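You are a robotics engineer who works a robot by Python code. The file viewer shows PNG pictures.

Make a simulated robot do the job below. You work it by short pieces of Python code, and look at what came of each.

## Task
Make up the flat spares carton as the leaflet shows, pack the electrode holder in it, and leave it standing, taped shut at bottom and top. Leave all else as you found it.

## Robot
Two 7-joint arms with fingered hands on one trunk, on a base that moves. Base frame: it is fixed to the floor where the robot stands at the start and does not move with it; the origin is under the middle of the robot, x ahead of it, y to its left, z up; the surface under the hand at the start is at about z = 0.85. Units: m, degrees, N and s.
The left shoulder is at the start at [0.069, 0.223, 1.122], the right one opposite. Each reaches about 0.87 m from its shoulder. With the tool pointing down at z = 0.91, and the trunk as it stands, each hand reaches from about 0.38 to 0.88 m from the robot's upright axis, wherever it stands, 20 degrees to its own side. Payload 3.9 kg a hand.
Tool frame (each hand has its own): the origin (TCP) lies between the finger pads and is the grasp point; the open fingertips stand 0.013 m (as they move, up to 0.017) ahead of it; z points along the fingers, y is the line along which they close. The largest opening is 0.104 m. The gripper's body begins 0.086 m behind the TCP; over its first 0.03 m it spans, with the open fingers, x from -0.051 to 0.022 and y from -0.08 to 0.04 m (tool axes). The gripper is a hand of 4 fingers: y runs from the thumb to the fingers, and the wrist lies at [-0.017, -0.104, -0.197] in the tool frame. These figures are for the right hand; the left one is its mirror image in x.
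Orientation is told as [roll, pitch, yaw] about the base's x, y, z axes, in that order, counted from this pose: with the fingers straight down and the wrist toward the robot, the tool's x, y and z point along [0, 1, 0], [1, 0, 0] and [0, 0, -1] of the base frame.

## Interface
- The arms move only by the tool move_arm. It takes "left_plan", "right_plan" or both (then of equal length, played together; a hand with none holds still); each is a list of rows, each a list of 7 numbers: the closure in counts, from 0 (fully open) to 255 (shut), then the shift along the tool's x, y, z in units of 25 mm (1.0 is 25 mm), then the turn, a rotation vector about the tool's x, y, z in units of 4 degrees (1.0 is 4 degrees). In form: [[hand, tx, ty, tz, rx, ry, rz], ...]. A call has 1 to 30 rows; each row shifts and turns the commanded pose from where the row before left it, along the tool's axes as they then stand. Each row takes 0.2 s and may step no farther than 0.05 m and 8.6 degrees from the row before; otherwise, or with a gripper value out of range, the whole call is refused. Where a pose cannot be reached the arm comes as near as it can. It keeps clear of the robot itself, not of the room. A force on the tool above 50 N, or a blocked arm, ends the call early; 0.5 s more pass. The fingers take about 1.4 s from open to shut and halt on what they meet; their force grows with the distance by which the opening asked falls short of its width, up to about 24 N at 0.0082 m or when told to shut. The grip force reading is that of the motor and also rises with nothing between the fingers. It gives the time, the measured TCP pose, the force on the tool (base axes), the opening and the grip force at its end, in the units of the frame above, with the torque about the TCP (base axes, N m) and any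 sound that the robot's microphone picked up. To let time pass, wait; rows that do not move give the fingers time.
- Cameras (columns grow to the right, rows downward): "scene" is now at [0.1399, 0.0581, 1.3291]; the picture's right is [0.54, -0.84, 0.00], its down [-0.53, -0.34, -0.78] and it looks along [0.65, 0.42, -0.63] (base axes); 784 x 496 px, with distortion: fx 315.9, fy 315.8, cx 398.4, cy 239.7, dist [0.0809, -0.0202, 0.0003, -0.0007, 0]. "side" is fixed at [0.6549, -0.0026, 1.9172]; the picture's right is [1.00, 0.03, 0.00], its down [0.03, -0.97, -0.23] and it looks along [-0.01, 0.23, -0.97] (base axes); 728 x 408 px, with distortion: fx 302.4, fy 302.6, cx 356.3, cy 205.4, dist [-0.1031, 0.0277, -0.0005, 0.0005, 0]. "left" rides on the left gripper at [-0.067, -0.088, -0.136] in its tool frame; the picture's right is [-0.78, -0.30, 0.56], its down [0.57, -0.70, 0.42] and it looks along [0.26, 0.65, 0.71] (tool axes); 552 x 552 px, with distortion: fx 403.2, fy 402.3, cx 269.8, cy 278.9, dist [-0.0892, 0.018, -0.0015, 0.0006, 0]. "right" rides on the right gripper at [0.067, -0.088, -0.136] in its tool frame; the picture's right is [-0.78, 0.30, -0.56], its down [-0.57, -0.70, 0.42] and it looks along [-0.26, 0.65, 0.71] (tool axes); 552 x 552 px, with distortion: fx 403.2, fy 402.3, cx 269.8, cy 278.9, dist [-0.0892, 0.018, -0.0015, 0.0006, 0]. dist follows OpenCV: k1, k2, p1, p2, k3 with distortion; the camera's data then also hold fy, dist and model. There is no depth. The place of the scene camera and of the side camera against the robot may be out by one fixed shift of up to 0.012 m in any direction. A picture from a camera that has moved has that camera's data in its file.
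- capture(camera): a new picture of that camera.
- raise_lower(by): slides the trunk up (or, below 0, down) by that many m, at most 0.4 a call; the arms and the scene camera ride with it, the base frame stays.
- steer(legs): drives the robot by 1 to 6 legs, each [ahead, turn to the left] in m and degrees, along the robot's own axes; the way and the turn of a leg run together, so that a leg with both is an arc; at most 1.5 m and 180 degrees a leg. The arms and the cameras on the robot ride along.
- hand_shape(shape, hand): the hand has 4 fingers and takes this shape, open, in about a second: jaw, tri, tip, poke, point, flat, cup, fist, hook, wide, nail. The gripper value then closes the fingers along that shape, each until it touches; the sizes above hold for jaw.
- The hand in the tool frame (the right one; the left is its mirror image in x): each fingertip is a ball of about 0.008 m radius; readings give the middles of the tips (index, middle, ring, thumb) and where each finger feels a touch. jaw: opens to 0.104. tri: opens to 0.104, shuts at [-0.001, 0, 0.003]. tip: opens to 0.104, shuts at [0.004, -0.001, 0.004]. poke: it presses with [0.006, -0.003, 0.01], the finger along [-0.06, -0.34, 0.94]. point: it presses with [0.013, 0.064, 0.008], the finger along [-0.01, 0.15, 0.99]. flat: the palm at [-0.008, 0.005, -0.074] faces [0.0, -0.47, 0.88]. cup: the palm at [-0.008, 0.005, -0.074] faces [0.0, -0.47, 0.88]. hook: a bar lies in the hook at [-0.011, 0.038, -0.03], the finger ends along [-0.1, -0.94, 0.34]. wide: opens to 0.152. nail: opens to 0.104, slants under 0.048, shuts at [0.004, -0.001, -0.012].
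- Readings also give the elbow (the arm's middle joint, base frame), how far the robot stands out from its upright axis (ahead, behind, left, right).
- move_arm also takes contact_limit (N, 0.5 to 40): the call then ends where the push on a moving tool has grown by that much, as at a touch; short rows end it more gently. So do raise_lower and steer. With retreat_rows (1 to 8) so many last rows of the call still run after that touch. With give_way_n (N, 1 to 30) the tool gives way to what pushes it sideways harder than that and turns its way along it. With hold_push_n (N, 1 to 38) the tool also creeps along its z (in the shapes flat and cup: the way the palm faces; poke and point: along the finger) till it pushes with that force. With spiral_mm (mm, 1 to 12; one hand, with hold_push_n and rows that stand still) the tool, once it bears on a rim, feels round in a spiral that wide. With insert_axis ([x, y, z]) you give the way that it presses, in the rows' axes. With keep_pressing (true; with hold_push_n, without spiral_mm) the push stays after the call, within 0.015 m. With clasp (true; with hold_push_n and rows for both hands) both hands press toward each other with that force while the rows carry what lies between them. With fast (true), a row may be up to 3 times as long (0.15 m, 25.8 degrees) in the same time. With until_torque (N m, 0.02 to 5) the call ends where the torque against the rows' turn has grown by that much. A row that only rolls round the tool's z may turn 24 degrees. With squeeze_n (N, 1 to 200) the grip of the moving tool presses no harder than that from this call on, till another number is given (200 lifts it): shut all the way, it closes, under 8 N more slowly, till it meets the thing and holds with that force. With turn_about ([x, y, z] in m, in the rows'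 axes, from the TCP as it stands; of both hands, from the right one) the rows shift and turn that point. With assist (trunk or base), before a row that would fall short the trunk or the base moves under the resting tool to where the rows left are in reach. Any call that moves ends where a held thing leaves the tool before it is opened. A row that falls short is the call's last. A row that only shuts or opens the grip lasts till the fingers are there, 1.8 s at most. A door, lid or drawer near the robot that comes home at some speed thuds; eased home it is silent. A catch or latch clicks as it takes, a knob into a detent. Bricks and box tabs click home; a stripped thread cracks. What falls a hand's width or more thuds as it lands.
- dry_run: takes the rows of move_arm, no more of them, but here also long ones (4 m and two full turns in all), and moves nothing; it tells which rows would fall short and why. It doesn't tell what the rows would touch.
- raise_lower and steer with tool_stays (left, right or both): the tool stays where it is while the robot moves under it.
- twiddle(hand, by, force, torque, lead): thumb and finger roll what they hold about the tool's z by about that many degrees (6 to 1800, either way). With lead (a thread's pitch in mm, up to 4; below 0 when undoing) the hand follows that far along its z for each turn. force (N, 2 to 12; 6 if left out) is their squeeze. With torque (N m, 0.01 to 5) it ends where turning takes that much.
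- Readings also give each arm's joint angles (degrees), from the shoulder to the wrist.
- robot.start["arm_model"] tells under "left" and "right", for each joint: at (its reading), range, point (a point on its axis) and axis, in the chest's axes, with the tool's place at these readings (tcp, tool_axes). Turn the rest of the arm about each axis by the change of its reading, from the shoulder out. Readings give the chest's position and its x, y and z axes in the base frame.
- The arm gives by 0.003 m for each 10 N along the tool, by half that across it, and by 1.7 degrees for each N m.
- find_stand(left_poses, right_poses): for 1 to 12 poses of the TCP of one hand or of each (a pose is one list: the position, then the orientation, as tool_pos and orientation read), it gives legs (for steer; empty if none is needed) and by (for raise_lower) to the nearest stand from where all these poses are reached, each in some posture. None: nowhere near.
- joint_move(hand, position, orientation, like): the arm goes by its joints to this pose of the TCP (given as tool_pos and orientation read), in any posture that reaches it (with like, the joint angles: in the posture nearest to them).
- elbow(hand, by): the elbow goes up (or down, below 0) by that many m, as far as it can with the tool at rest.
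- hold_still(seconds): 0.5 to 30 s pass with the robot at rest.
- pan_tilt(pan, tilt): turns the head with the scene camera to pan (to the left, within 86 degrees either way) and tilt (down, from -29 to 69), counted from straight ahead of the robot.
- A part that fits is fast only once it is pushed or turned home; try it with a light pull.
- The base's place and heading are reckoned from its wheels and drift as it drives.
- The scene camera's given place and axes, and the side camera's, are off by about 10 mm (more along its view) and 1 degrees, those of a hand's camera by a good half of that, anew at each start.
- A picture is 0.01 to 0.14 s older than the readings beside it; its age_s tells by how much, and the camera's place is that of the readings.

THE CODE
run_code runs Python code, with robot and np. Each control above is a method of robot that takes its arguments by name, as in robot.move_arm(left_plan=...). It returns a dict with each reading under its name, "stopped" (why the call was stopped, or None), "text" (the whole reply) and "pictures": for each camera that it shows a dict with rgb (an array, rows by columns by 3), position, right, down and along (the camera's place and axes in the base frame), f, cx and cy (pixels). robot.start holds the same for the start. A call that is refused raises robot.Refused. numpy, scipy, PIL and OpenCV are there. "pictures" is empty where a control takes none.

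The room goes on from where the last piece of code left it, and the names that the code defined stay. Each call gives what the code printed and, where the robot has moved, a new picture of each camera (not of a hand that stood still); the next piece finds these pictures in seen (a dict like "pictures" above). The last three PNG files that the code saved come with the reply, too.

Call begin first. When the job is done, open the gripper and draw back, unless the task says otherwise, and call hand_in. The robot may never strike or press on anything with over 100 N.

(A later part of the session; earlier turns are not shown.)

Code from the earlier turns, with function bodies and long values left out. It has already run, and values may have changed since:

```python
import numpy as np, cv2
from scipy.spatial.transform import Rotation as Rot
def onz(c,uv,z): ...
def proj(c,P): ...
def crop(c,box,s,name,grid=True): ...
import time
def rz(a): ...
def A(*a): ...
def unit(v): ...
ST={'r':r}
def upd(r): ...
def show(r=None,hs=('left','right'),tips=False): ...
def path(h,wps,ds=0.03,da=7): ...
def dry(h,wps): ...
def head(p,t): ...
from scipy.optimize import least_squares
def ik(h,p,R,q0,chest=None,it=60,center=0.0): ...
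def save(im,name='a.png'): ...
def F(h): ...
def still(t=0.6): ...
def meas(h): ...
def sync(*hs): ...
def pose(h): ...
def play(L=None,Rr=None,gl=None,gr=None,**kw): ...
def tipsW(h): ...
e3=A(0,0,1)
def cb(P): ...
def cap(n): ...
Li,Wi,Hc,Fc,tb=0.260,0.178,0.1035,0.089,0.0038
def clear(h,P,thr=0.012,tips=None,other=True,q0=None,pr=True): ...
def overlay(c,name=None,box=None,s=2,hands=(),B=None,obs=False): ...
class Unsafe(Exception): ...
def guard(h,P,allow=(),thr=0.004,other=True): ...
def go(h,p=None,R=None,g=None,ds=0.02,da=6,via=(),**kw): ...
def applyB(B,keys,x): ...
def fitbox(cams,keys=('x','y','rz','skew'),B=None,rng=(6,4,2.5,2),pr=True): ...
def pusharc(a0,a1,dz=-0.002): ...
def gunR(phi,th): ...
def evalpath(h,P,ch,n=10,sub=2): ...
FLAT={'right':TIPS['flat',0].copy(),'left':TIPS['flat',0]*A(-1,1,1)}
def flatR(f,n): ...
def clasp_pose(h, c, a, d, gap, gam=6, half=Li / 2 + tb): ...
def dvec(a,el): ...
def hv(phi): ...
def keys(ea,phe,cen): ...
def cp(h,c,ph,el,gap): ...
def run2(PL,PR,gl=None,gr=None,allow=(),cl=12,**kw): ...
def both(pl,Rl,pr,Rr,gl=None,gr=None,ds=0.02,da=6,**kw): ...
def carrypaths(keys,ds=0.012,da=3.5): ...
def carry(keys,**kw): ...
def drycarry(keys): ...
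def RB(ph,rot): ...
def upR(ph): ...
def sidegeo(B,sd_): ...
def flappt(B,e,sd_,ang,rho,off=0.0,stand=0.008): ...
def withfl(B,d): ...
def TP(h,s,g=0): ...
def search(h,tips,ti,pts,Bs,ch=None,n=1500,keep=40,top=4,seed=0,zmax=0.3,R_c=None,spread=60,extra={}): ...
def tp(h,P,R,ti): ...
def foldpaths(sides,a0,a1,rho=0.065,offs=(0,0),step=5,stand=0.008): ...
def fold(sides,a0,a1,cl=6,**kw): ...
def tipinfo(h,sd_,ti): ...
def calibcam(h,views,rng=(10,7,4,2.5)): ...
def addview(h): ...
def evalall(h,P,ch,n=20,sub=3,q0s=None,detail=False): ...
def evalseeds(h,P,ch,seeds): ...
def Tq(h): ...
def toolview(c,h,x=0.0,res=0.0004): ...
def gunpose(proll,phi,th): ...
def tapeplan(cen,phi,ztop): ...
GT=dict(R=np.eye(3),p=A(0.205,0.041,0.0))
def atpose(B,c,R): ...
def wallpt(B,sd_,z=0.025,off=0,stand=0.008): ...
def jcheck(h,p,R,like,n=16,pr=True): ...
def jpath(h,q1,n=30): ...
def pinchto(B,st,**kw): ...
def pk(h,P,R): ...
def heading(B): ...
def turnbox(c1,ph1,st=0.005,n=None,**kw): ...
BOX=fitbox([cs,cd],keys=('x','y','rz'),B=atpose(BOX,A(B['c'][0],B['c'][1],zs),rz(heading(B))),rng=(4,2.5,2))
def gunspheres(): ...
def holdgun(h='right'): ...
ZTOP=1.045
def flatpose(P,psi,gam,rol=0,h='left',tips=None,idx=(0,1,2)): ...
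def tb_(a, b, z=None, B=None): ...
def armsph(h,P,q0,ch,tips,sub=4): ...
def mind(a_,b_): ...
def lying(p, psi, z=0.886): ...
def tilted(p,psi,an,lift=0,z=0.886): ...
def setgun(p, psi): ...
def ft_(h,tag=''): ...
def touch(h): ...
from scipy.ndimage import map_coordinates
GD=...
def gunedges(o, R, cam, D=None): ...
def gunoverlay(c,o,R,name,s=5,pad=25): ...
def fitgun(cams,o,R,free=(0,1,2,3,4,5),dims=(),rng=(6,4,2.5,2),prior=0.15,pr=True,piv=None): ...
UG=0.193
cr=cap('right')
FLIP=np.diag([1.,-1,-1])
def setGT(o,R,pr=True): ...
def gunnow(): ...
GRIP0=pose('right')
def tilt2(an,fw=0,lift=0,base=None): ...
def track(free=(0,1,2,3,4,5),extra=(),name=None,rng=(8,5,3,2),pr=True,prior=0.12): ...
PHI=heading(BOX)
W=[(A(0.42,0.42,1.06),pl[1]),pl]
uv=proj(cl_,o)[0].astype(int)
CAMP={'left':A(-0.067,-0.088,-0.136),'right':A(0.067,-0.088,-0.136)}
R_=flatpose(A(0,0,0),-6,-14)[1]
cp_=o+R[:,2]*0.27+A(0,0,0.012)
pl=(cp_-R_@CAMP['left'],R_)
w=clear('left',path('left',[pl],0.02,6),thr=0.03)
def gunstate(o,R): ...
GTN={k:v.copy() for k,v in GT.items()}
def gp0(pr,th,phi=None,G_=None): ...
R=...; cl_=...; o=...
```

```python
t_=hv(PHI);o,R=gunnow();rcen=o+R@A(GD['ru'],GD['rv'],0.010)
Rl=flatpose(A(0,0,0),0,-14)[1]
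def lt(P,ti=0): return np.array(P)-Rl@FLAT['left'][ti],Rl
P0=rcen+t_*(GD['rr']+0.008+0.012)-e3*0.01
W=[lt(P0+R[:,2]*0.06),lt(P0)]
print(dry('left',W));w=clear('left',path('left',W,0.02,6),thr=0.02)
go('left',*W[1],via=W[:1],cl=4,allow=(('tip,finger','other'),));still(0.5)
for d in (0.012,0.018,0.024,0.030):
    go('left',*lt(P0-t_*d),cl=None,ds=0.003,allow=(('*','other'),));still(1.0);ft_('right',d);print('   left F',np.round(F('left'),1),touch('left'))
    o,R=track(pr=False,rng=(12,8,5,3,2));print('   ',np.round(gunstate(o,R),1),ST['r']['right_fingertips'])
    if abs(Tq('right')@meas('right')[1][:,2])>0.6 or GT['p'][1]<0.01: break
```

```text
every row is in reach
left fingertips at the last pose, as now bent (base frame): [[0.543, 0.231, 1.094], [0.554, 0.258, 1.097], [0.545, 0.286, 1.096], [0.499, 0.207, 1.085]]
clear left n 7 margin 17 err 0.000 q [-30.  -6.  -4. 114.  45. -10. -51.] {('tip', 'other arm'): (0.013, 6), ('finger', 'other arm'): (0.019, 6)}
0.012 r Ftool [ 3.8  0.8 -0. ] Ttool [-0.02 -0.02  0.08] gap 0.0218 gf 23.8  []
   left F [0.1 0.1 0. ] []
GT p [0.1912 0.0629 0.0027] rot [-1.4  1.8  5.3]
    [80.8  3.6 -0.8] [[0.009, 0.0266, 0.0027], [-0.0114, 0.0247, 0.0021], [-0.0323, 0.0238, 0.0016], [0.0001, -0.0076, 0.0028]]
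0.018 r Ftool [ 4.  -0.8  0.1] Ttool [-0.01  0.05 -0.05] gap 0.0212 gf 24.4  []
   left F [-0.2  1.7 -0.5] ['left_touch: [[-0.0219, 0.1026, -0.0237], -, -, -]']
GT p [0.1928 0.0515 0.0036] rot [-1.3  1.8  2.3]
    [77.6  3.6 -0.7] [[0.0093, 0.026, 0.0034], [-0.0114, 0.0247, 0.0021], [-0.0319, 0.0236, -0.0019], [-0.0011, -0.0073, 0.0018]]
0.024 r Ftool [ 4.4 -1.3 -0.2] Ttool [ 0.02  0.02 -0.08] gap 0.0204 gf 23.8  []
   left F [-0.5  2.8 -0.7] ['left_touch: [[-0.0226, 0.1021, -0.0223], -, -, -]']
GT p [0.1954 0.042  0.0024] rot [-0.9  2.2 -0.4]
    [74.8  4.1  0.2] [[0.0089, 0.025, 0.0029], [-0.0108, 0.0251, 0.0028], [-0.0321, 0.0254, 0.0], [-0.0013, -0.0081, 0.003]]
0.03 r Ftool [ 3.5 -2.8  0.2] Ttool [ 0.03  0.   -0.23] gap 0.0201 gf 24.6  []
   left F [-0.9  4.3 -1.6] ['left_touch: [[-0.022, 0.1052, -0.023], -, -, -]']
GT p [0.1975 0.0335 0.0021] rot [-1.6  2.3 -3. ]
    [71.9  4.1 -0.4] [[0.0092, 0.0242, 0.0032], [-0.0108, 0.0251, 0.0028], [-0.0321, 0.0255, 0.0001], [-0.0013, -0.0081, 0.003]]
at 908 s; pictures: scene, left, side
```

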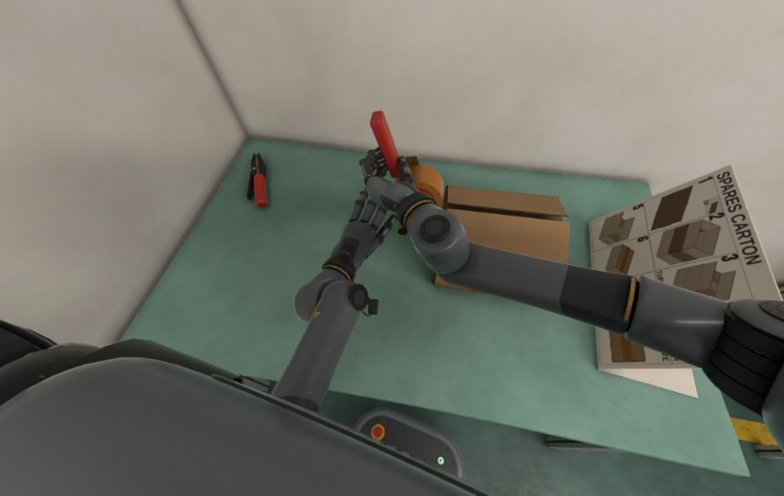

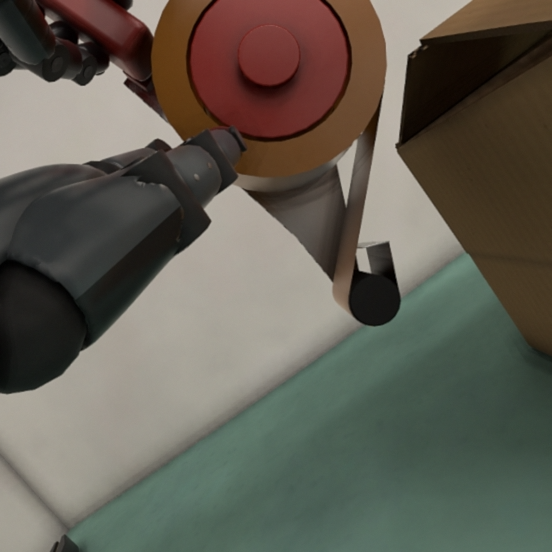

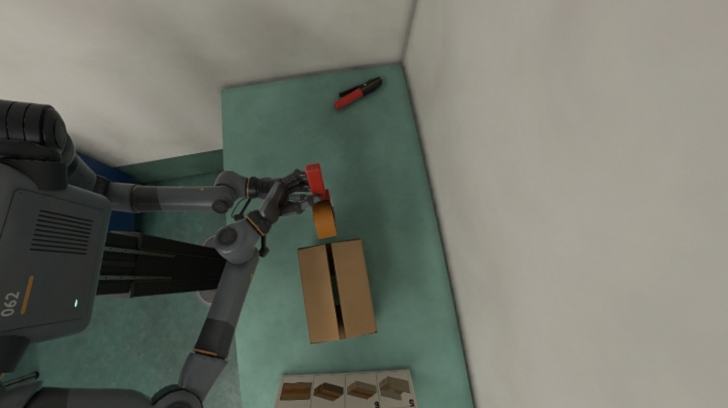

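```python
for d in (0.036,0.042,0.048):
    go('left',*lt(P0-t_*d+e3*0.002),cl=None,ds=0.003,allow=(('*','other'),));still(1.0);ft_('right',d);print('   left F',np.round(F('left'),1),touch('left'))
    o,R=track(pr=False,rng=(12,8,5,3,2));print('   ',np.round(gunstate(o,R),1),ST['r']['right_fingertips'],touch('right'))
    if abs(Tq('right')@meas('right')[1][:,2])>0.55 or GT['p'][1]<0.005: break
cl_=cap('left');save(cl_['rgb'],'a.png');save(cap('right')['rgb'],'b.png')
go('left',*lt(P0),cl=None,ds=0.004,allow=(('*','other'),));still(1.0);ft_('right','free')
for i in range(3): o,R=track(pr=False,rng=(20,12,8,5,3,2),prior=0.06)
```

```text
STOP: stopped in row 3 (left hand): the arm was blocked (arm near the robot's body); the commanded pose is now the measured one []
!! left err 0.0073 1.0
0.036 r Ftool [ 3.5 -3.2  0.1] Ttool [-0.03 -0.02 -0.2 ] gap 0.0202 gf 24.2  []
   left F [-0.7  3.8 -1.4] ['left_touch: [[-0.0218, 0.1053, -0.0245], -, -, -]']
GT p [0.1982 0.0339 0.0044] rot [-1.8  1.6 -2.7]
    [71.8  3.7 -0.6] [[0.0092, 0.0242, 0.0032], [-0.0105, 0.0252, 0.0012], [-0.0321, 0.0255, 0.0001], [-0.0004, -0.0075, 0.0031]] ['right_touch: [[0.0088, 0.019, 0.0045], [-0.0114, 0.0192, 0.0024], [-0.0321, 0.0202, -0.0002], [-0.0003, -0.0026, 0.0033]]']
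STOP: stopped in row 4 (right hand): the arm was blocked; the commanded pose is now the measured one []
!! left err 0.0182 1.4
0.042 r Ftool [ 4.1 -0.3  0.1] Ttool [-0.04  0.02 -0.04] gap 0.0203 gf 23.9  []
   left F [-0.1  1.3 -0.2] ['left_touch: [[-0.0224, 0.1036, -0.0239], -, -, -]']
GT p [0.1953 0.0506 0.0045] rot [-1.6  0.9  2.5]
    [76.8  3.2 -0.8] [[0.0088, 0.0244, 0.0039], [-0.0105, 0.0252, 0.0012], [-0.0321, 0.0245, -0.0002], [0.001, -0.008, 0.0023]] ['right_touch: [[0.0092, 0.0216, 0.0036], [-0.0113, 0.0182, 0.0028], [-0.0316, 0.0183, 0.0004], [0.0017, -0.0017, 0.0024]]']
STOP: stopped in row 1 (left hand): the arm was blocked (upper arm on the robot's body); the commanded pose is now the measured one []
!! left err 0.0239 1.3
0.048 r Ftool [3.8 0.3 0.1] Ttool [-0.03  0.02  0.08] gap 0.0201 gf 24.4  []
   left F [-0.1  0.8  0. ] ['left_touch: [[-0.022, 0.1022, -0.024], -, -, -]']
GT p [0.1943 0.0506 0.0034] rot [-1.5  1.3  1.9]
    [76.4  3.3 -0.6] [[0.0092, 0.0261, 0.0033], [-0.0108, 0.0258, 0.0035], [-0.0325, 0.0255, -0.0001], [0.0002, -0.0075, 0.0021]] ['right_touch: [[0.0091, 0.0213, 0.0035], [-0.0109, 0.02, 0.0034], [-0.0316, 0.0193, 0.0001], [-0.0006, -0.0018, 0.0029]]']
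free r Ftool [4.1 1.3 0.2] Ttool [-0.01  0.04  0.14] gap 0.0201 gf 23.9  []
GT p [0.1933 0.0542 0.006 ] rot [-0.5  1.   2.7]
GT p [0.1996 0.05   0.0054] rot [15.3 12.4 -4.9]
GT p [0.2035 0.0405 0.0004] rot [18.3 14.8 -9.4]
at 921 s; hardest press of base, trunk or arm so far: 56 N; pictures: scene, left, side, a.png, b.png
```

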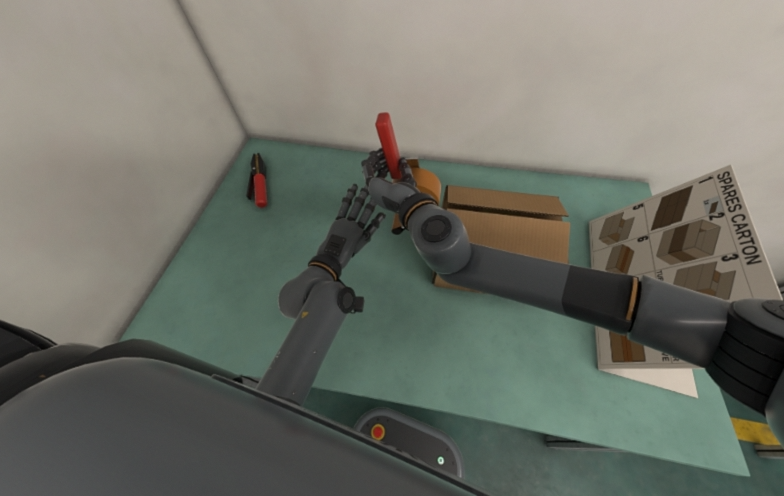

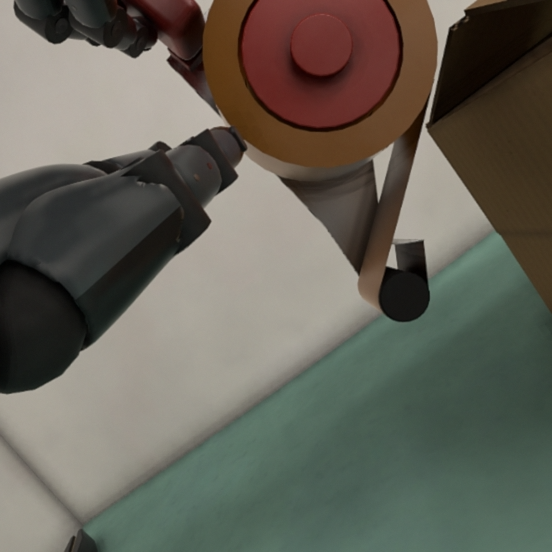

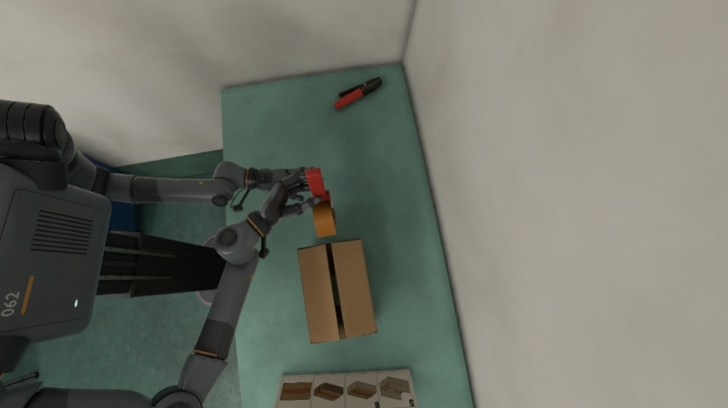

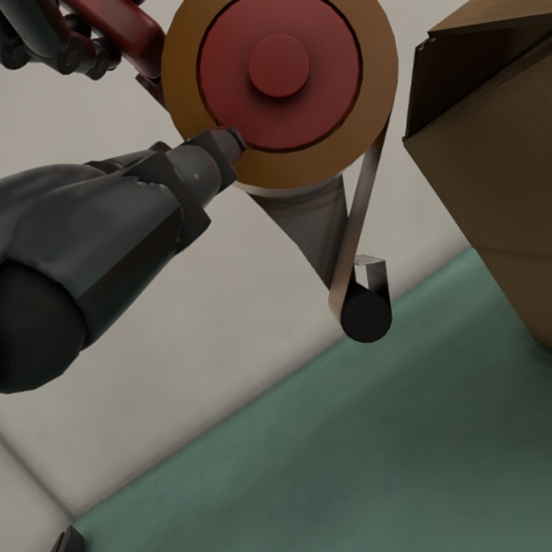

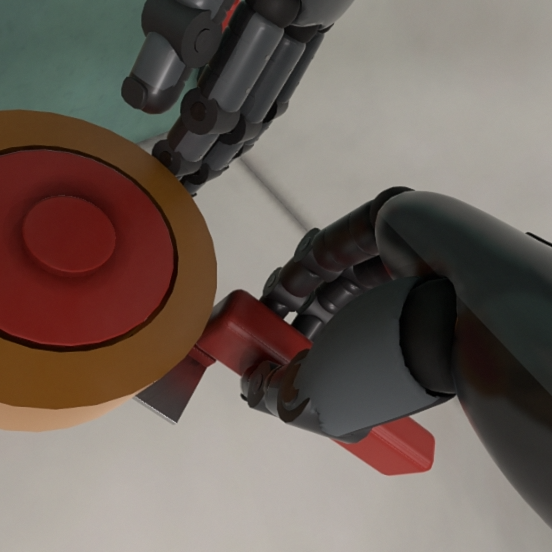

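```python
print(ST['r']['left_joint angles'],ST['r']['left_elbow'])
_play=play
def play(*a,**kw):
    r=_play(*a,**kw)
    if r['stopped'] and ('blocked' in r['stopped'] or r['stopped']=='reach'): raise Unsafe('stopped: '+r['stopped'])
    return r
_guard=guard
def guard(h,P,allow=(),thr=0.004,other=True):
    _guard(h,P,allow,thr,other)
    q=np.array(ST['r'][h+'_joint angles'],float);q20=q[1]
    for p,R in P:
        q=ik(h,p,R,q,it=20,center=0.05)[0]
        if q[1]<min(2,q20-0.5) and q[0]<30: raise Unsafe('upper arm nears the trunk '+str(np.round(q)))
GT['p']=A(0.1933,0.0542,0.006);GT['R']=Rot.from_rotvec(np.radians([-0.5,0,3])).as_matrix();o,R=track(rng=(5,3,2))
go('left',pose('left')[0]+t_*0.07+R[:,2]*0.02,cl=None,allow=(('*','other'),))
r=upd(robot.elbow(hand='left',by=0.06));sync('left');show(hs=('left',))
o,R=track(rng=(5,3,2),name='a.png')
```

```text
[-29.8, -2.2, -8.2, 110.4, 24.3, -3.6, -28.5] [-0.0496, 0.2, 1.1939]
gunfit n [70] med 0.40 o [0.5595 0.1878 0.9872] {}
GT p [0.1931 0.0541 0.0067] rot [-0.   0.6  2.9]
t 923.1 stopped: None
  left [0.4557, 0.3111, 1.016] [0.2, -42.1, -0.1] F [0.0, -0.3, 0.2] T [0.01, 0.03, 0.0] gap 0.0002 gf 0.1 flat q [-34.0, 11.6, -6.3, 112.4, 30.8, 0.8, -21.7]
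   > left hand out of reach, approached as far as the arm can: row 1
   > right_touch: [[0.0094, 0.0216, 0.0043], [-0.0104, 0.0201, 0.0031], [-0.0313, 0.0177, 0.0001], [-0.0005, -0.0015, 0.0028]]
   > hardest press of base, trunk or arm so far: 56 N
   > stops so far: 4, the hardest at 53 N
gunfit n [71] med 0.35 o [0.5562 0.187  0.987 ] {}
GT p [0.1949 0.0543 0.003 ] rot [-0.2  2.1  2.6]
at 923 s; hardest press of base, trunk or arm so far: 56 N; pictures: scene, left, side, a.png
```

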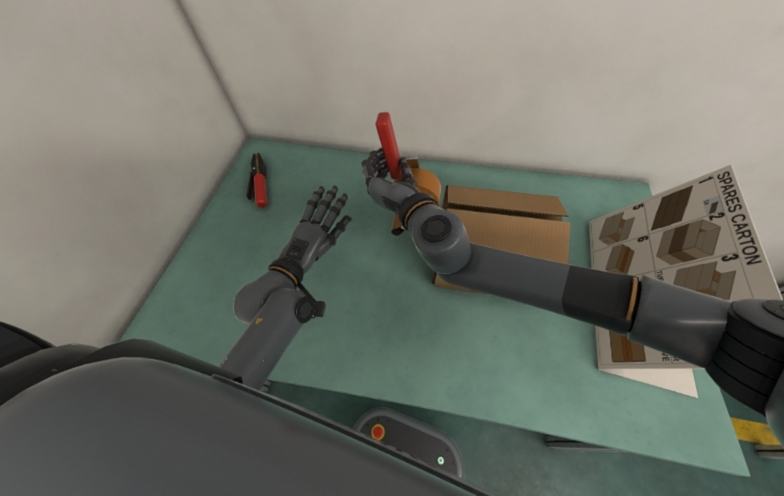

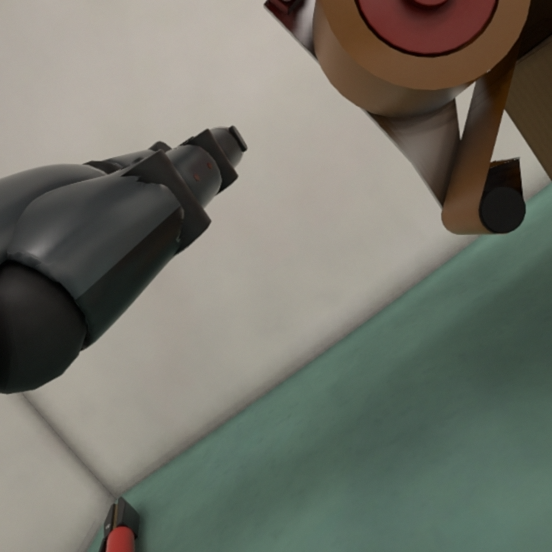

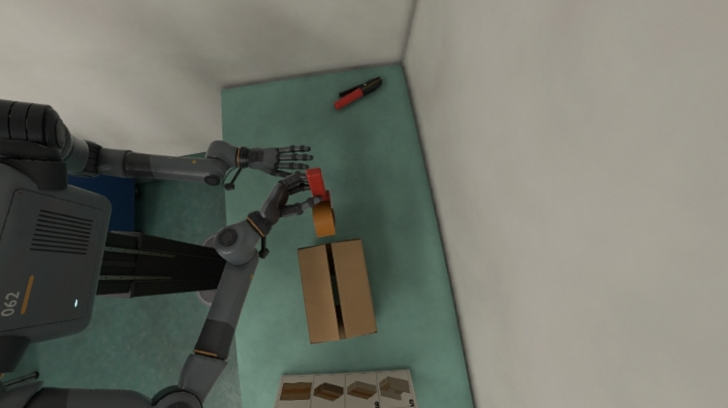

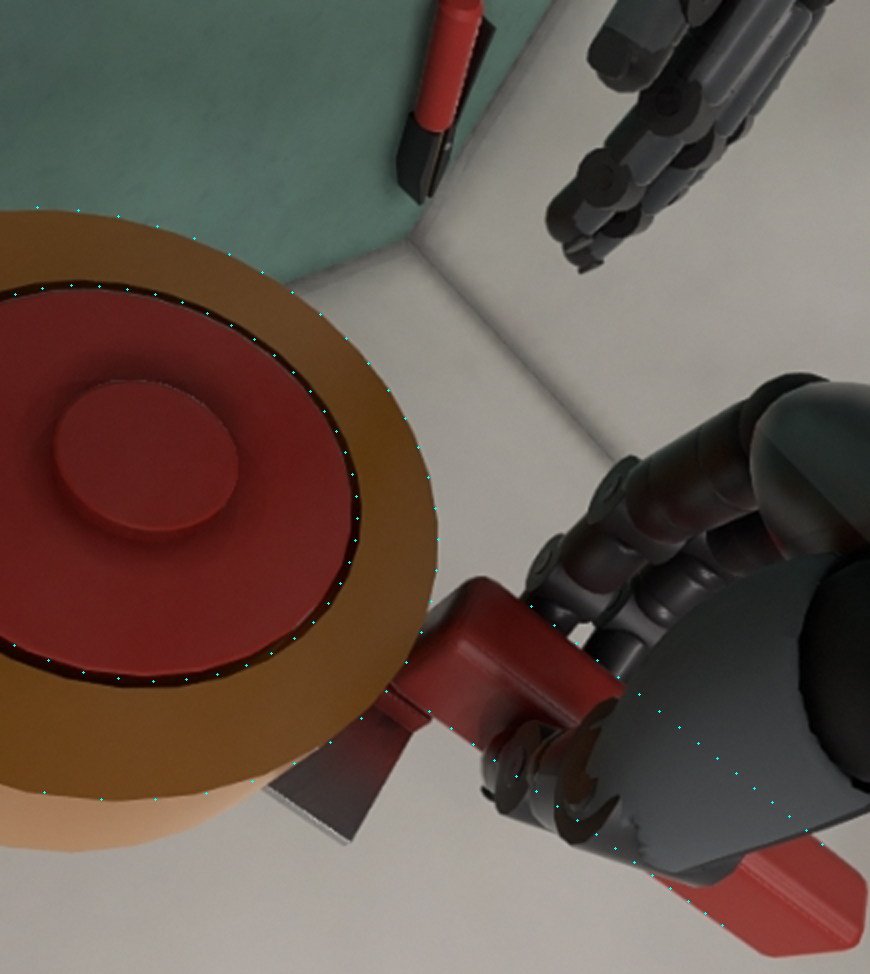

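```python
GD.update(kr=0.0138,kw=0.034,pu=-0.187,pv=0.068,pw=-0.028)
def gunedges2(o,R,cam,D=None):
    D=D or GD;oc=(np.array(cam['position'])-o)@R;P=[];T=[];I=[]
    def circ(cu,cv,w,r,n,i):
        for a_ in np.linspace(0,2*np.pi,n,endpoint=False): P.append((cu+r*np.cos(a_),cv+r*np.sin(a_),w));T.append((-np.sin(a_),np.cos(a_),0));I.append(i)
    def line(a_,b_,n,i):
        for x in np.linspace(a_,b_,n): P.append(x);T.append(unit(np.array(b_)-a_));I.append(i)
    circ(D['ru'],D['rv'],D['rw'],D['cr'],60,0);circ(D['ru'],D['rv'],D['rw'],D['rr'],60,1)
    d=unit(A(oc[1]-D['hv'],oc[2]-D['hw']))
    for sg in (1,-1):
        n=sg*A(-d[1],d[0]);q=np.sign(n)*A(D['hb']-D['he'],D['hh']-D['he'])+n*D['he']+A(D['hv'],D['hw'])
        line(A(D['h0']-0.006,*q),A(D['h1']+0.008,*q),40,3)
    line(A(D['h1'],D['hv']+0.008,-0.006),A(D['h1'],D['hv']+0.008,0.014),8,4)
    line(A(D['h1'],D['hv']+0.005,0.018),A(D['h1'],D['hv']-0.005,0.018),5,4)
    line(A(D['pu'],0.052,D['pw']),A(D['pu'],D['pv']-0.002,D['pw']),8,5);line(A(D['pu']+0.003,D['pv'],D['pw']),A(D['pu']+0.02,D['pv'],D['pw']),8,5)
    return o+np.array(P)@R.T,np.array(T)@R.T,np.array(I)
MASK=np.zeros((552,552),np.uint8)
cv2.fillPoly(MASK,[np.array([(232,385),(245,352),(292,356),(305,333),(262,300),(290,250),(400,180),(552,200),(552,552),(530,552),(465,412),(412,418),(362,455),(296,434),(244,420)])],1)
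def edgemeas(c,uv,n,w):
    s_=np.arange(-w,w+.01,0.25);im=cv2.GaussianBlur(c['rgb'].astype(np.float32),(0,0),0.7);Q=uv[:,None]+n[:,None]*s_[None,:,None]
    prof=np.stack([map_coordinates(im[...,j],[Q[...,1],Q[...,0]],order=1,mode='nearest') for j in range(3)],-1);sm=prof.sum(-1)+25
    return s_,np.stack([prof[...,0]/sm*300,prof[...,1]/sm*300,np.log(sm)*25],-1)
def frame(c,o,R):
    P,T,I=gunedges2(o,R,c);uv=proj(c,P);t=proj(c,P+T*0.002)-uv;t/=np.linalg.norm(t,axis=1)[:,None]+1e-9
    k=np.clip(uv,0,551).astype(int);ok=(uv.min(1)>6)&(uv.max(1)<545)&(MASK[k[:,1],k[:,0]]==0)
    return uv,np.c_[-t[:,1],t[:,0]],I,ok
REFC=cr;Rr=rz(176.5+1.2*0-0.0);pG,RG=GRIP0
Rr=RG@Rot.from_rotvec(np.radians([0.1,-0.1,1.2])).as_matrix()@FLIP;oR=pG+RG@(A(0.1934,0.0423,0.0054)+A(0.0015,0.0028,0))
oR,Rr,_=fitgun([REFC],A(oR[0],oR[1],0.88),rz(np.degrees(np.arctan2(Rr[1,0],Rr[0,0]))),free=(0,1,5),rng=(4,2.5,2))
uv,n,I,ok=frame(REFC,oR,Rr)
im=cv2.resize(REFC['rgb'],None,fx=2,fy=2,interpolation=cv2.INTER_CUBIC)
for q,k in zip(uv,ok): cv2.circle(im,tuple(int(x) for x in (q+.5)*2),1,(0,255,255) if k else (255,0,255),-1)
save(im[200:1000,:960],'a.png')
```

```text
gunfit n [76] med 0.34 o [0.2389 0.2939 0.88  ] {}
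at 923 s; hardest press of base, trunk or arm so far: 56 N; pictures: a.png
```

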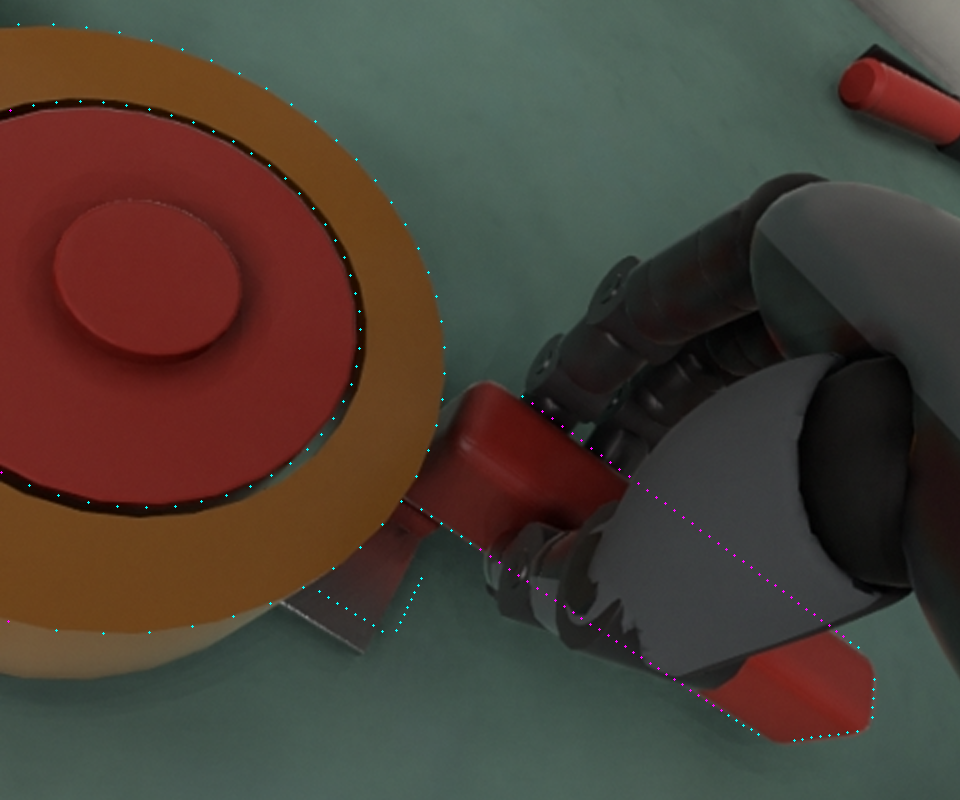

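```python
q=(np.ravel(onz(REFC,(181,426),0.852))-oR)@Rr;print(q);GD.update(pu=q[0],pv=q[1])
def edgefind(c,uv,n,w):
    s_,f=edgemeas(c,uv,n,w);g=np.linalg.norm(np.gradient(f,axis=1),axis=2)*4*np.exp(-0.3*(s_/w)**2)[None];j=g.argmax(1)
    return s_[j],(g.max(1)>2.5)&(j>0)&(j<len(s_)-1)
uv,n,I,ok=frame(REFC,oR,Rr);OFFS,k=edgefind(REFC,uv,n,3.0)
for i in range(6):
    m=(I==i)&ok&k;print(i,m.sum(),np.round(np.median(OFFS[m]),2),np.round(np.std(OFFS[m]),2))
USE=k|~ok;OFFS=np.where(ok&k,OFFS,0);USE&=(I!=0)
def track2(name=None,rng=(14,9,6,4,3,3),pr=True,c=None,prior=0.25):
    c=c or cap('right');o0,R0_=gunnow();pv=A(-UG,GD['hv'],0.004);x=np.zeros(6);sc=A(1,1,1,1,1,1)
    def ap(x): R2=R0_@Rot.from_rotvec(np.radians(x[3:])).as_matrix();return o0+R0_@pv+R0_@x[:3]*0.001-R2@pv,R2
    for w in rng:
        uv,n,I,ok=frame(c,*ap(x));d,k=edgefind(c,uv+n*OFFS[:,None],n,w);m=ok&k&USE;q=uv+n*d[:,None]
        def res(y): return np.r_[((proj(c,gunedges2(*ap(y),c)[0][m])-q[m])*n[m]).sum(1),y*prior*A(1,1,1,1,0.6,0.4)]
        s_=least_squares(res,x,loss='soft_l1',f_scale=0.7,max_nfev=8);x=s_.x
    o,R=ap(x);setGT(o,R,pr=False)
    if pr: print('  track n',m.sum(),'med %.2f'%np.median(np.abs(s_.fun[:-6])),'GT',np.round(GT['p'],4),np.round(np.degrees(Rot.from_matrix(GT['R']).as_rotvec()),1),'th,lean,yaw',np.round(gunstate(o,R),1),'roller',np.round(boxc(o),4))
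    if name:
        uv,n,I,ok=frame(c,o,R);im=cv2.resize(c['rgb'],None,fx=2,fy=2,interpolation=cv2.INTER_CUBIC)
        for q,k in zip(uv,ok&USE):
            if k: cv2.circle(im,tuple(int(x) for x in (q+.5)*2),1,(0,255,255),-1)
        save(im[160:1040,:1000],name)
    return o,R
def boxc(p): d=np.array(p)-BOX['c'];return A(d@BOX['R'][:,0],-d@BOX['R'][:,1],p[2]-ZTOP)
t0=time.time();o,R=track2('a.png');print(time.time()-t0);o,R=track2();o,R=track2()
cl_=cap('left');gunoverlay(cl_,o,R,'b.png',s=3)
```

```text
[-0.1822  0.0745 -0.028 ]
0 40 0.5 1.12
1 37 -0.75 0.66
numpy/_core/fromnumeric.py:3860: RuntimeWarning: Mean of empty slice.
  return _methods._mean(a, axis=axis, dtype=dtype,
numpy/_core/_methods.py:144: RuntimeWarning: invalid value encountered in scalar divide
  ret = ret.dtype.type(ret / rcount)
numpy/_core/_methods.py:222: RuntimeWarning: Degrees of freedom <= 0 for slice
  ret = _var(a, axis=axis, dtype=dtype, out=out, ddof=ddof,
numpy/_core/_methods.py:180: RuntimeWarning: invalid value encountered in divide
  arrmean = um.true_divide(arrmean, div, out=arrmean,
numpy/_core/_methods.py:214: RuntimeWarning: invalid value encountered in scalar divide
  ret = ret.dtype.type(ret / rcount)
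2 0 nan nan
3 13 -0.75 1.12
4 13 0.25 0.67
5 16 -0.75 0.23
  track n 91 med 0.52 GT [0.1931 0.0572 0.0058] [-1.9 -0.3  4.2] th,lean,yaw [78.6  1.7 -1.4] roller [ 0.2408  0.0009 -0.0572]
2.375244379043579
  track n 90 med 0.50 GT [0.1931 0.0573 0.0058] [-1.9 -0.3  4.2] th,lean,yaw [78.6  1.7 -1.4] roller [ 0.2408  0.0009 -0.0572]
  track n 91 med 0.55 GT [0.1931 0.0574 0.0059] [-2.  -0.3  4.3] th,lean,yaw [78.7  1.7 -1.5] roller [ 0.2409  0.001  -0.0572]
at 923 s; hardest press of base, trunk or arm so far: 56 N; pictures: a.png, b.png
```

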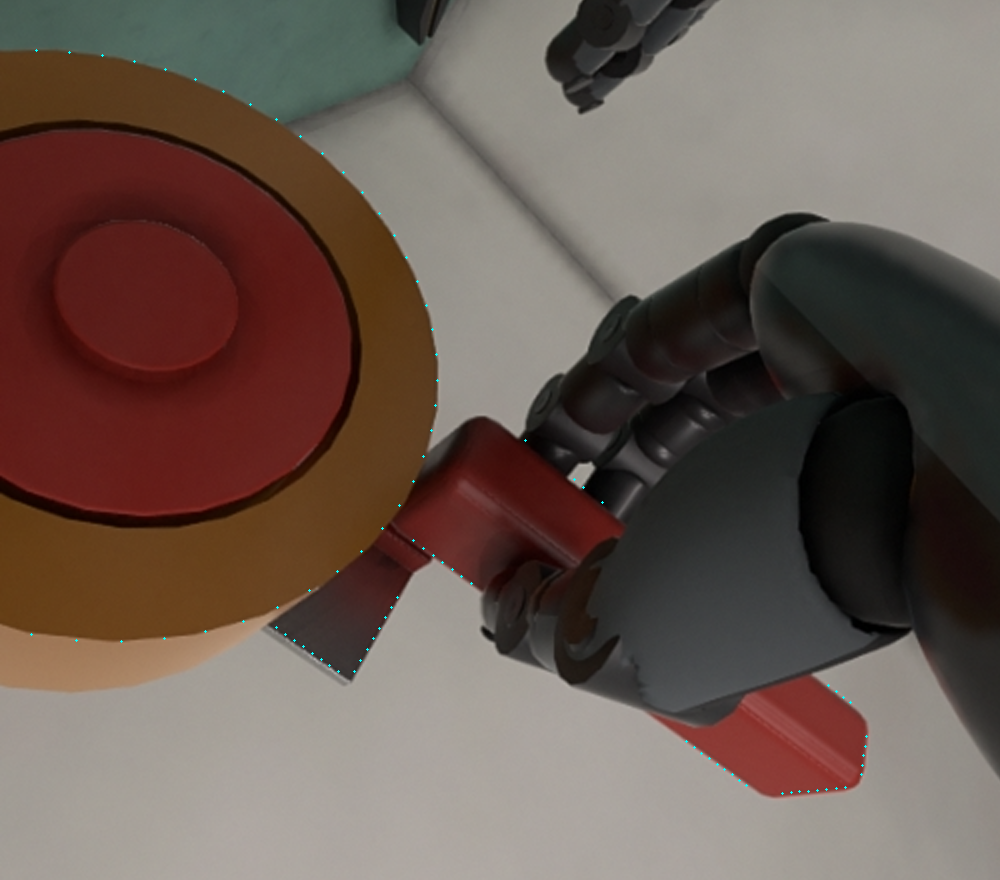

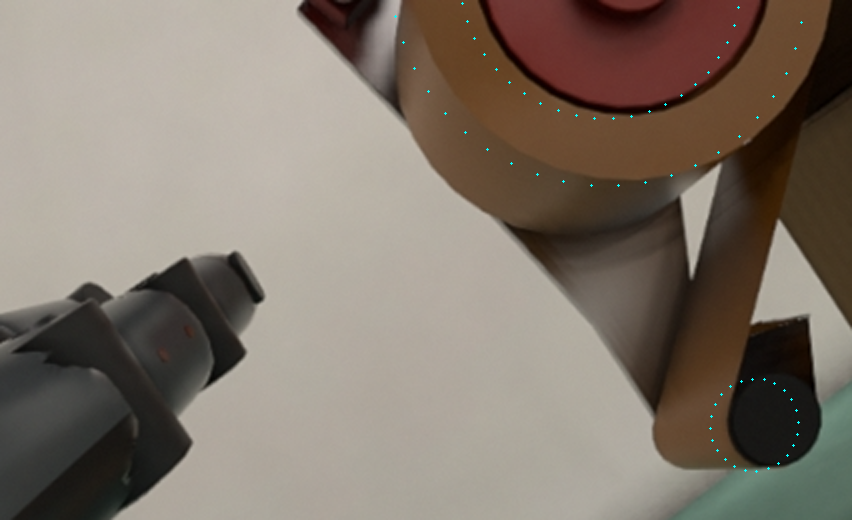

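```python
def gq_(a,z,th,b=0.0,G_=None): return gp0(tb_(a,b,ZTOP+z),th,G_=G_ or GT)
HW=Li/2+tb   # half length outside
W=[gq_(0.22,0.07,80),gq_(0.0,0.075,80),gq_(-0.18,0.07,80),gq_(-0.18,-0.045,80)]
print(dry('right',W));clear('right',path('right',W,0.02,6),thr=0.025)
go('right',*W[-1],via=W[:-1],cl=None,ds=0.015,da=3);still(0.8);ft_('right');show(hs=('right',))
o,R=track2()
head(-10,58);cs=cap('scene');cd=cap('side')
gunoverlay(cd,o,R,'b.png',s=6,pad=40)
```

```text
every row is in reach
right fingertips at the last pose, as now bent (base frame): [[0.636, -0.212, 1.194], [0.634, -0.207, 1.213], [0.631, -0.204, 1.234], [0.64, -0.242, 1.211]]
clear right n 35 margin 25 err 0.000 q [  6.  52. -25.  92. -34.  26. -22.] {('gun roller', 'flap+1 b-'): (0.025, 25)}
!! right err 0.0082 1.2
 r Ftool [ 4.   1.3 -0.2] Ttool [-0.03  0.03  0.1 ] gap 0.0204 gf 23.9  []
t 933.9 stopped: None
  right [0.6346, -0.2347, 1.2088] [-89.8, 15.4, 99.0] F [-0.1, -0.2, -4.0] T [0.09, 0.05, 0.02] gap 0.0204 gf 23.9 jaw q [5.3, 52.5, -23.1, 93.1, -37.3, 26.4, -19.0]
   > left_mean force: [0.17, 0.35, 0.02]
   > right_mean force: [-0.24, 0.17, -4.16]
   > right_touch: [[0.0099, 0.0219, 0.0043], [-0.0111, 0.0197, 0.0022], [-0.0307, 0.0174, 0.0001], [-0.0012, -0.0005, 0.0032]]
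   > hardest press of base, trunk or arm so far: 56 N
   > stops so far: 4, the hardest at 53 N
  track n 87 med 0.52 GT [0.1925 0.0582 0.0029] [-1.6  0.1  4.9] th,lean,yaw [79.5  0.6  0.8] roller [-0.1865 -0.0053 -0.0372]
at 935 s; hardest press of base, trunk or arm so far: 56 N; pictures: scene, right, side, b.png
```

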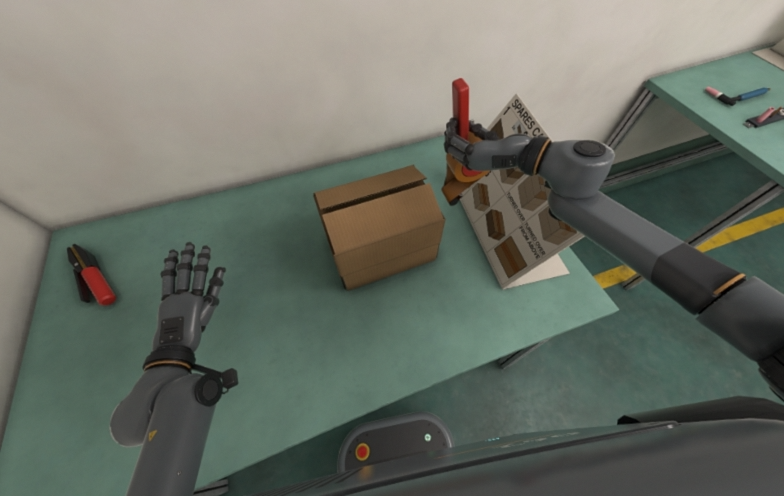

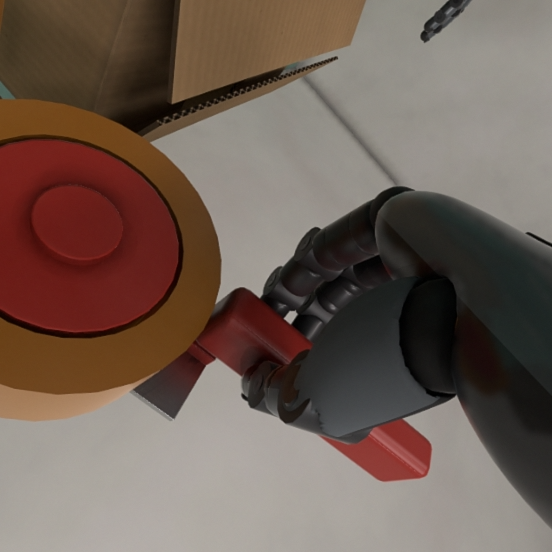

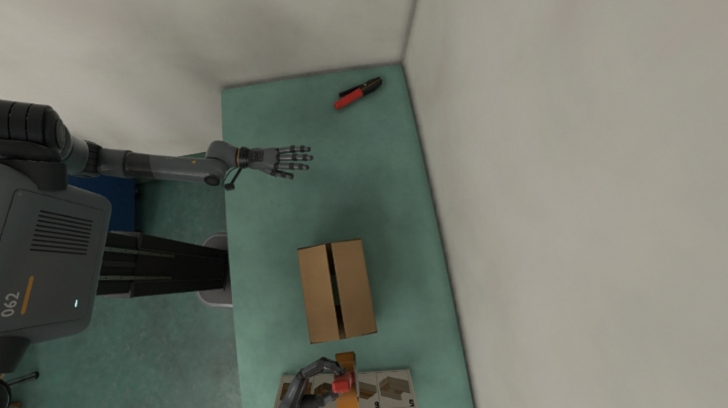

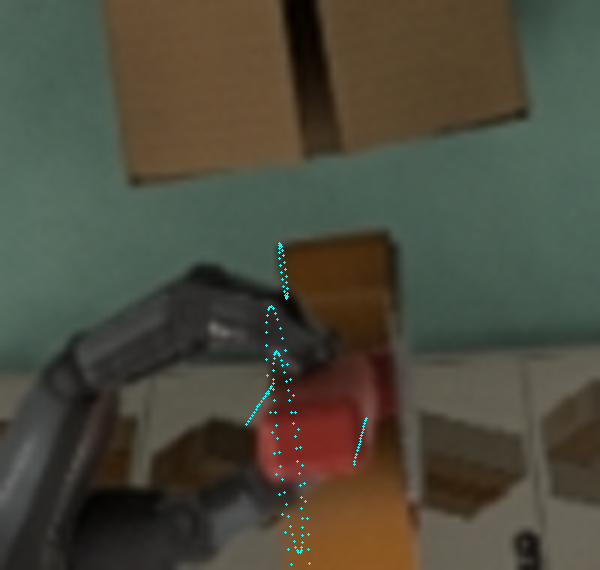

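```python
sync('right')
def l1(z,a=0.08,b=0.0,psi=-32,gam=8): return flatpose(tb_(a,b,ZTOP+z),psi,gam,rol=ROL1,idx=(0,2))
for ROL1 in (-3,0,3):
    p,R_=l1(0);print(ROL1,np.round([boxc(p+R_@x) for x in FLAT['left']],4).tolist())
```

```text
-3 [[0.0605, -0.0198, 0.0089], [0.0733, 0.0078, 0.0064], [0.0995, 0.0198, 0.008], [0.0734, -0.0691, 0.0181]]
0 [[0.0607, -0.0199, 0.008], [0.0733, 0.0078, 0.007], [0.0993, 0.0199, 0.01], [0.0736, -0.0694, 0.016]]
3 [[0.0609, -0.02, 0.008], [0.0733, 0.0079, 0.0085], [0.0991, 0.02, 0.0128], [0.0738, -0.0697, 0.0147]]
at 935 s; hardest press of base, trunk or arm so far: 56 N; pictures: none, as the robot has not moved
```

```python
ROL1=2
def l1(z,a=0.085,b=0.0,psi=-32,gam=8): return flatpose(tb_(a,b,ZTOP+z),psi,gam,rol=ROL1,idx=(0,1))
p,R_=l1(0);print(np.round([boxc(p+R_@x) for x in FLAT['left']],4).tolist())
W=[(l1(0.09,a=0.22,b=-0.04)[0],l1(0)[1]),l1(0.06)]
print(dry('left',W));clear('left',path('left',W,0.02,6),thr=0.025)
go('left',*W[-1],via=W[:-1],cl=None);still(0.5);show(hs=('left',))
FLOK=(('tip,finger,thumb,palm','flap+1,wall'),)
for z in (0.035,0.02):
    go('left',*l1(z),allow=FLOK,cl=8,ds=0.006);still(0.5);print(z,np.round(F('left'),1),touch('left'))
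```

```text
[[0.0788, -0.0139, 0.008], [0.0912, 0.0139, 0.008], [0.1171, 0.026, 0.0119], [0.0917, -0.0636, 0.0151]]
every row is in reach
left fingertips at the last pose, as now bent (base frame): [[0.575, 0.03, 1.113], [0.599, 0.047, 1.113], [0.606, 0.076, 1.116], [0.524, 0.033, 1.121]]
clear left n 15 margin 12 err 0.000 q [ -7.  20. -29. 115.  13. -42.  -1.] {}
t 940.0 stopped: None
  left [0.5167, 0.0904, 1.0582] [2.2, -20.1, -33.2] F [0.1, 0.4, 0.8] T [0.05, -0.03, -0.02] gap 0.0002 gf 0.0 flat q [-8.9, 15.3, -25.9, 115.4, 14.3, -43.5, -7.4]
   > left_mean force: [0.29, 0.34, -0.35]
   > right_mean force: [-0.08, -0.4, -4.17]
   > right_touch: [[0.0104, 0.0224, 0.0025], [-0.0104, 0.02, 0.0018], [-0.0302, 0.018, 0.0006], [0.0002, -0.0006, 0.0016]]
   > hardest press of base, trunk or arm so far: 56 N
   > stops so far: 4, the hardest at 53 N
0.035 [-0.4  0.2 -0.1] []
0.02 [-0.3  0.3  2.1] ['left_touch: [[-0.0149, 0.0948, -0.0184], [0.0095, 0.1015, -0.0142], -, -]']
at 944 s; hardest press of base, trunk or arm so far: 56 N; pictures: scene, left, side
```

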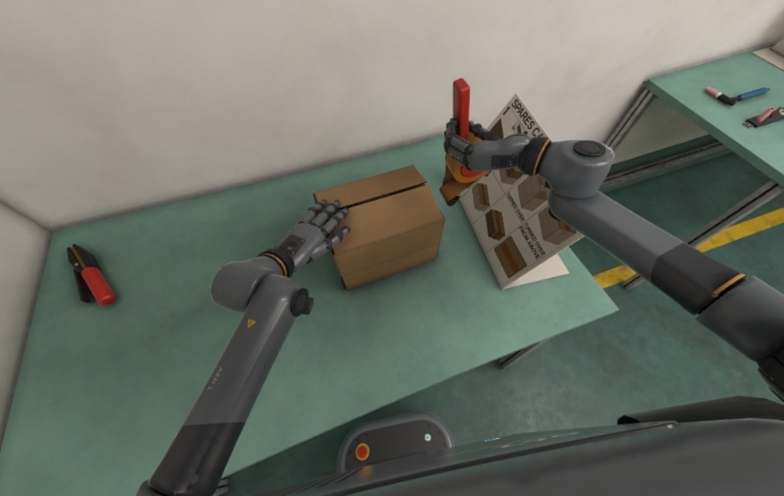

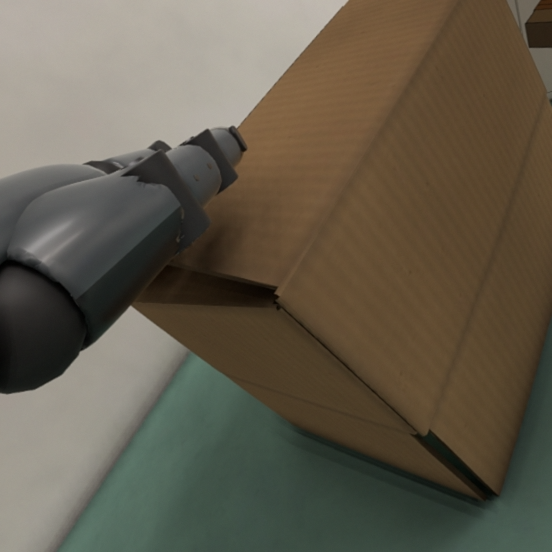

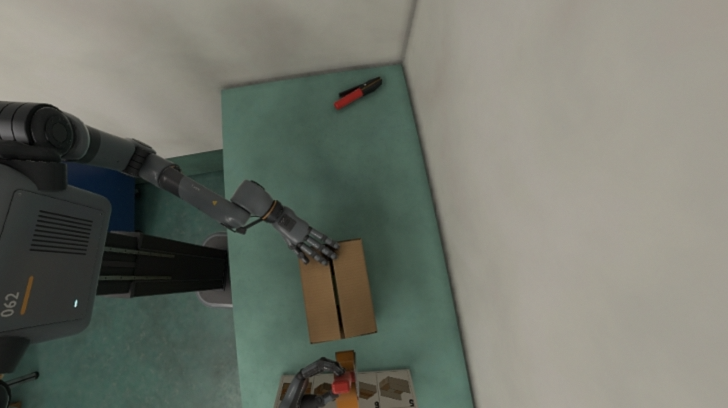

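```python
r=upd(robot.elbow(hand='left',by=0.05));print(r['left_joint angles'],r['left_elbow']);still(0.5);sync('left')
for z in (0.010,0.004,0.0,-0.003,-0.006,-0.009):
    go('left',*l1(z),allow=FLOK,cl=10,ds=0.004);still(0.5);print(z,np.round(F('left'),1),np.round([boxc(x)[2]-0.008 for x in tipsW('left')],4),touch('left'))
    if F('left')[2]>11: break
BOX['fl'][1,'b+']=BOX['fl'][1,'b-']=90.;BOX['fl'][1,'a+']=BOX['fl'][1,'a-']=92.
cs=cap('scene');cd=cap('side');cl_=cap('left');B=fitbox([cs,cd],keys=('x','y','rz'));print(np.round(B['c']-BOX['c'],4),heading(B))
```

```text
[2.9, 39.6, -46.1, 106.4, -3.7, -26.4, 36.5] [0.1054, 0.3883, 1.2285]
0.01 [ 0.4 -0.2  3.6] [0.0098 0.0103 0.017  0.0205] ['left_touch: [[-0.0156, 0.0913, -0.014], [0.0106, 0.1014, -0.0106], -, -]']
0.004 [-0.5  0.4  3.7] [0.0085 0.01   0.0099 0.0132] ['left_touch: [[-0.0159, 0.095, -0.0201], [0.0096, 0.1042, -0.0159], -, -]']
0.0 [0.1 0.6 4.6] [ 0.0021 -0.0019  0.0064  0.0099] ['left_touch: [[-0.0158, 0.0914, -0.0153], [0.0108, 0.0994, -0.0095], -, -]']
-0.003 [0.3 0.4 3.9] [0.0002 0.002  0.0024 0.0061] ['left_touch: [[-0.0171, 0.0934, -0.0197], [0.0105, 0.1043, -0.0174], [0.0386, 0.0948, -0.017], -]']
-0.006 [0.1 0.  5.4] [-0.0018 -0.0027  0.0005  0.0038] ['left_touch: [[-0.0179, 0.0937, -0.0184], [0.011, 0.1029, -0.012], -, -]']
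-0.009 [0.7 0.2 6.2] [-0.0049 -0.0034 -0.0015  0.002 ] ['left_touch: [[-0.0169, 0.0933, -0.0189], [0.0111, 0.1039, -0.0127], -, -]']
box c [ 0.5866 -0.1528  0.9907] skew 0.4 a [-0.016  1.     0.   ] c [0. 0. 1.] n [177, 150] med 0.57 {}
[-0.0002  0.      0.    ] 101.2089026234787
at 953 s; hardest press of base, trunk or arm so far: 56 N; pictures: scene, left, side
```

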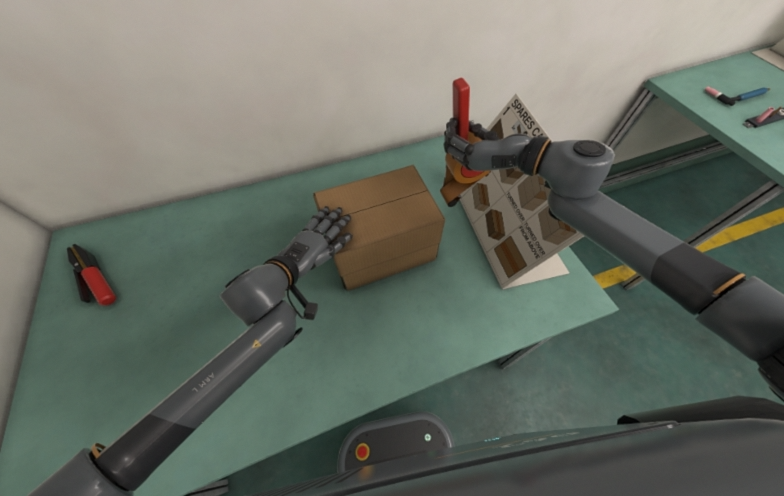

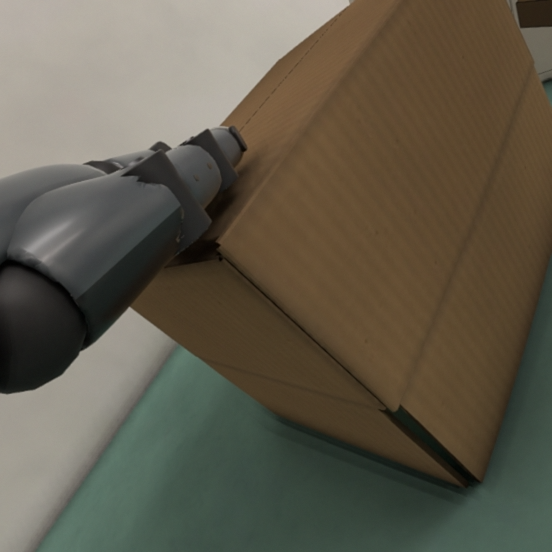

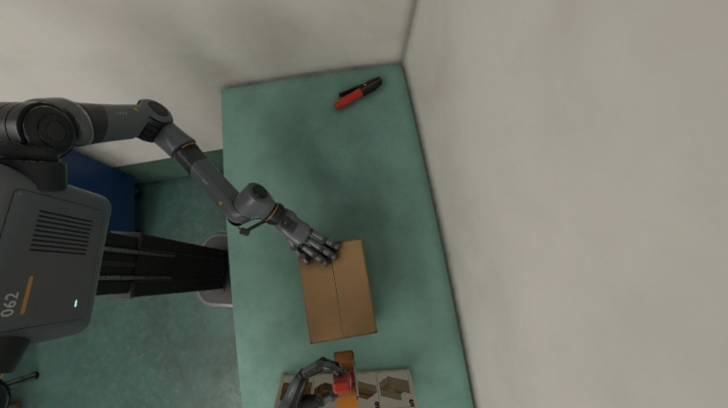

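```python
for z in (-0.011,-0.013):
    go('left',*l1(z),allow=FLOK,cl=10,ds=0.004);still(0.5);print(z,np.round(F('left'),1),np.round([boxc(x)[2]-0.008 for x in tipsW('left')],4),touch('left'))
    if F('left')[2]>11: break
cr=cap('right');cl_=cap('left')
overlay(cr,'a.png',box=(0,0,420,200),s=3);overlay(cl_,'b.png',box=(100,0,552,400),s=2)
```

```text
-0.011 [0.2 1.3 7.7] [-0.0035 -0.0042 -0.0025  0.0008] ['left_touch: [[-0.0172, 0.094, -0.0189], [0.0107, 0.1041, -0.0139], -, -]']
-0.013 [0.1 0.6 9.4] [-0.0042 -0.0048 -0.0031 -0.0001] ['left_touch: [[-0.0166, 0.0931, -0.0198], [0.0109, 0.104, -0.014], -, -]']
at 956 s; hardest press of base, trunk or arm so far: 56 N; pictures: scene, left, side, a.png, b.png
```

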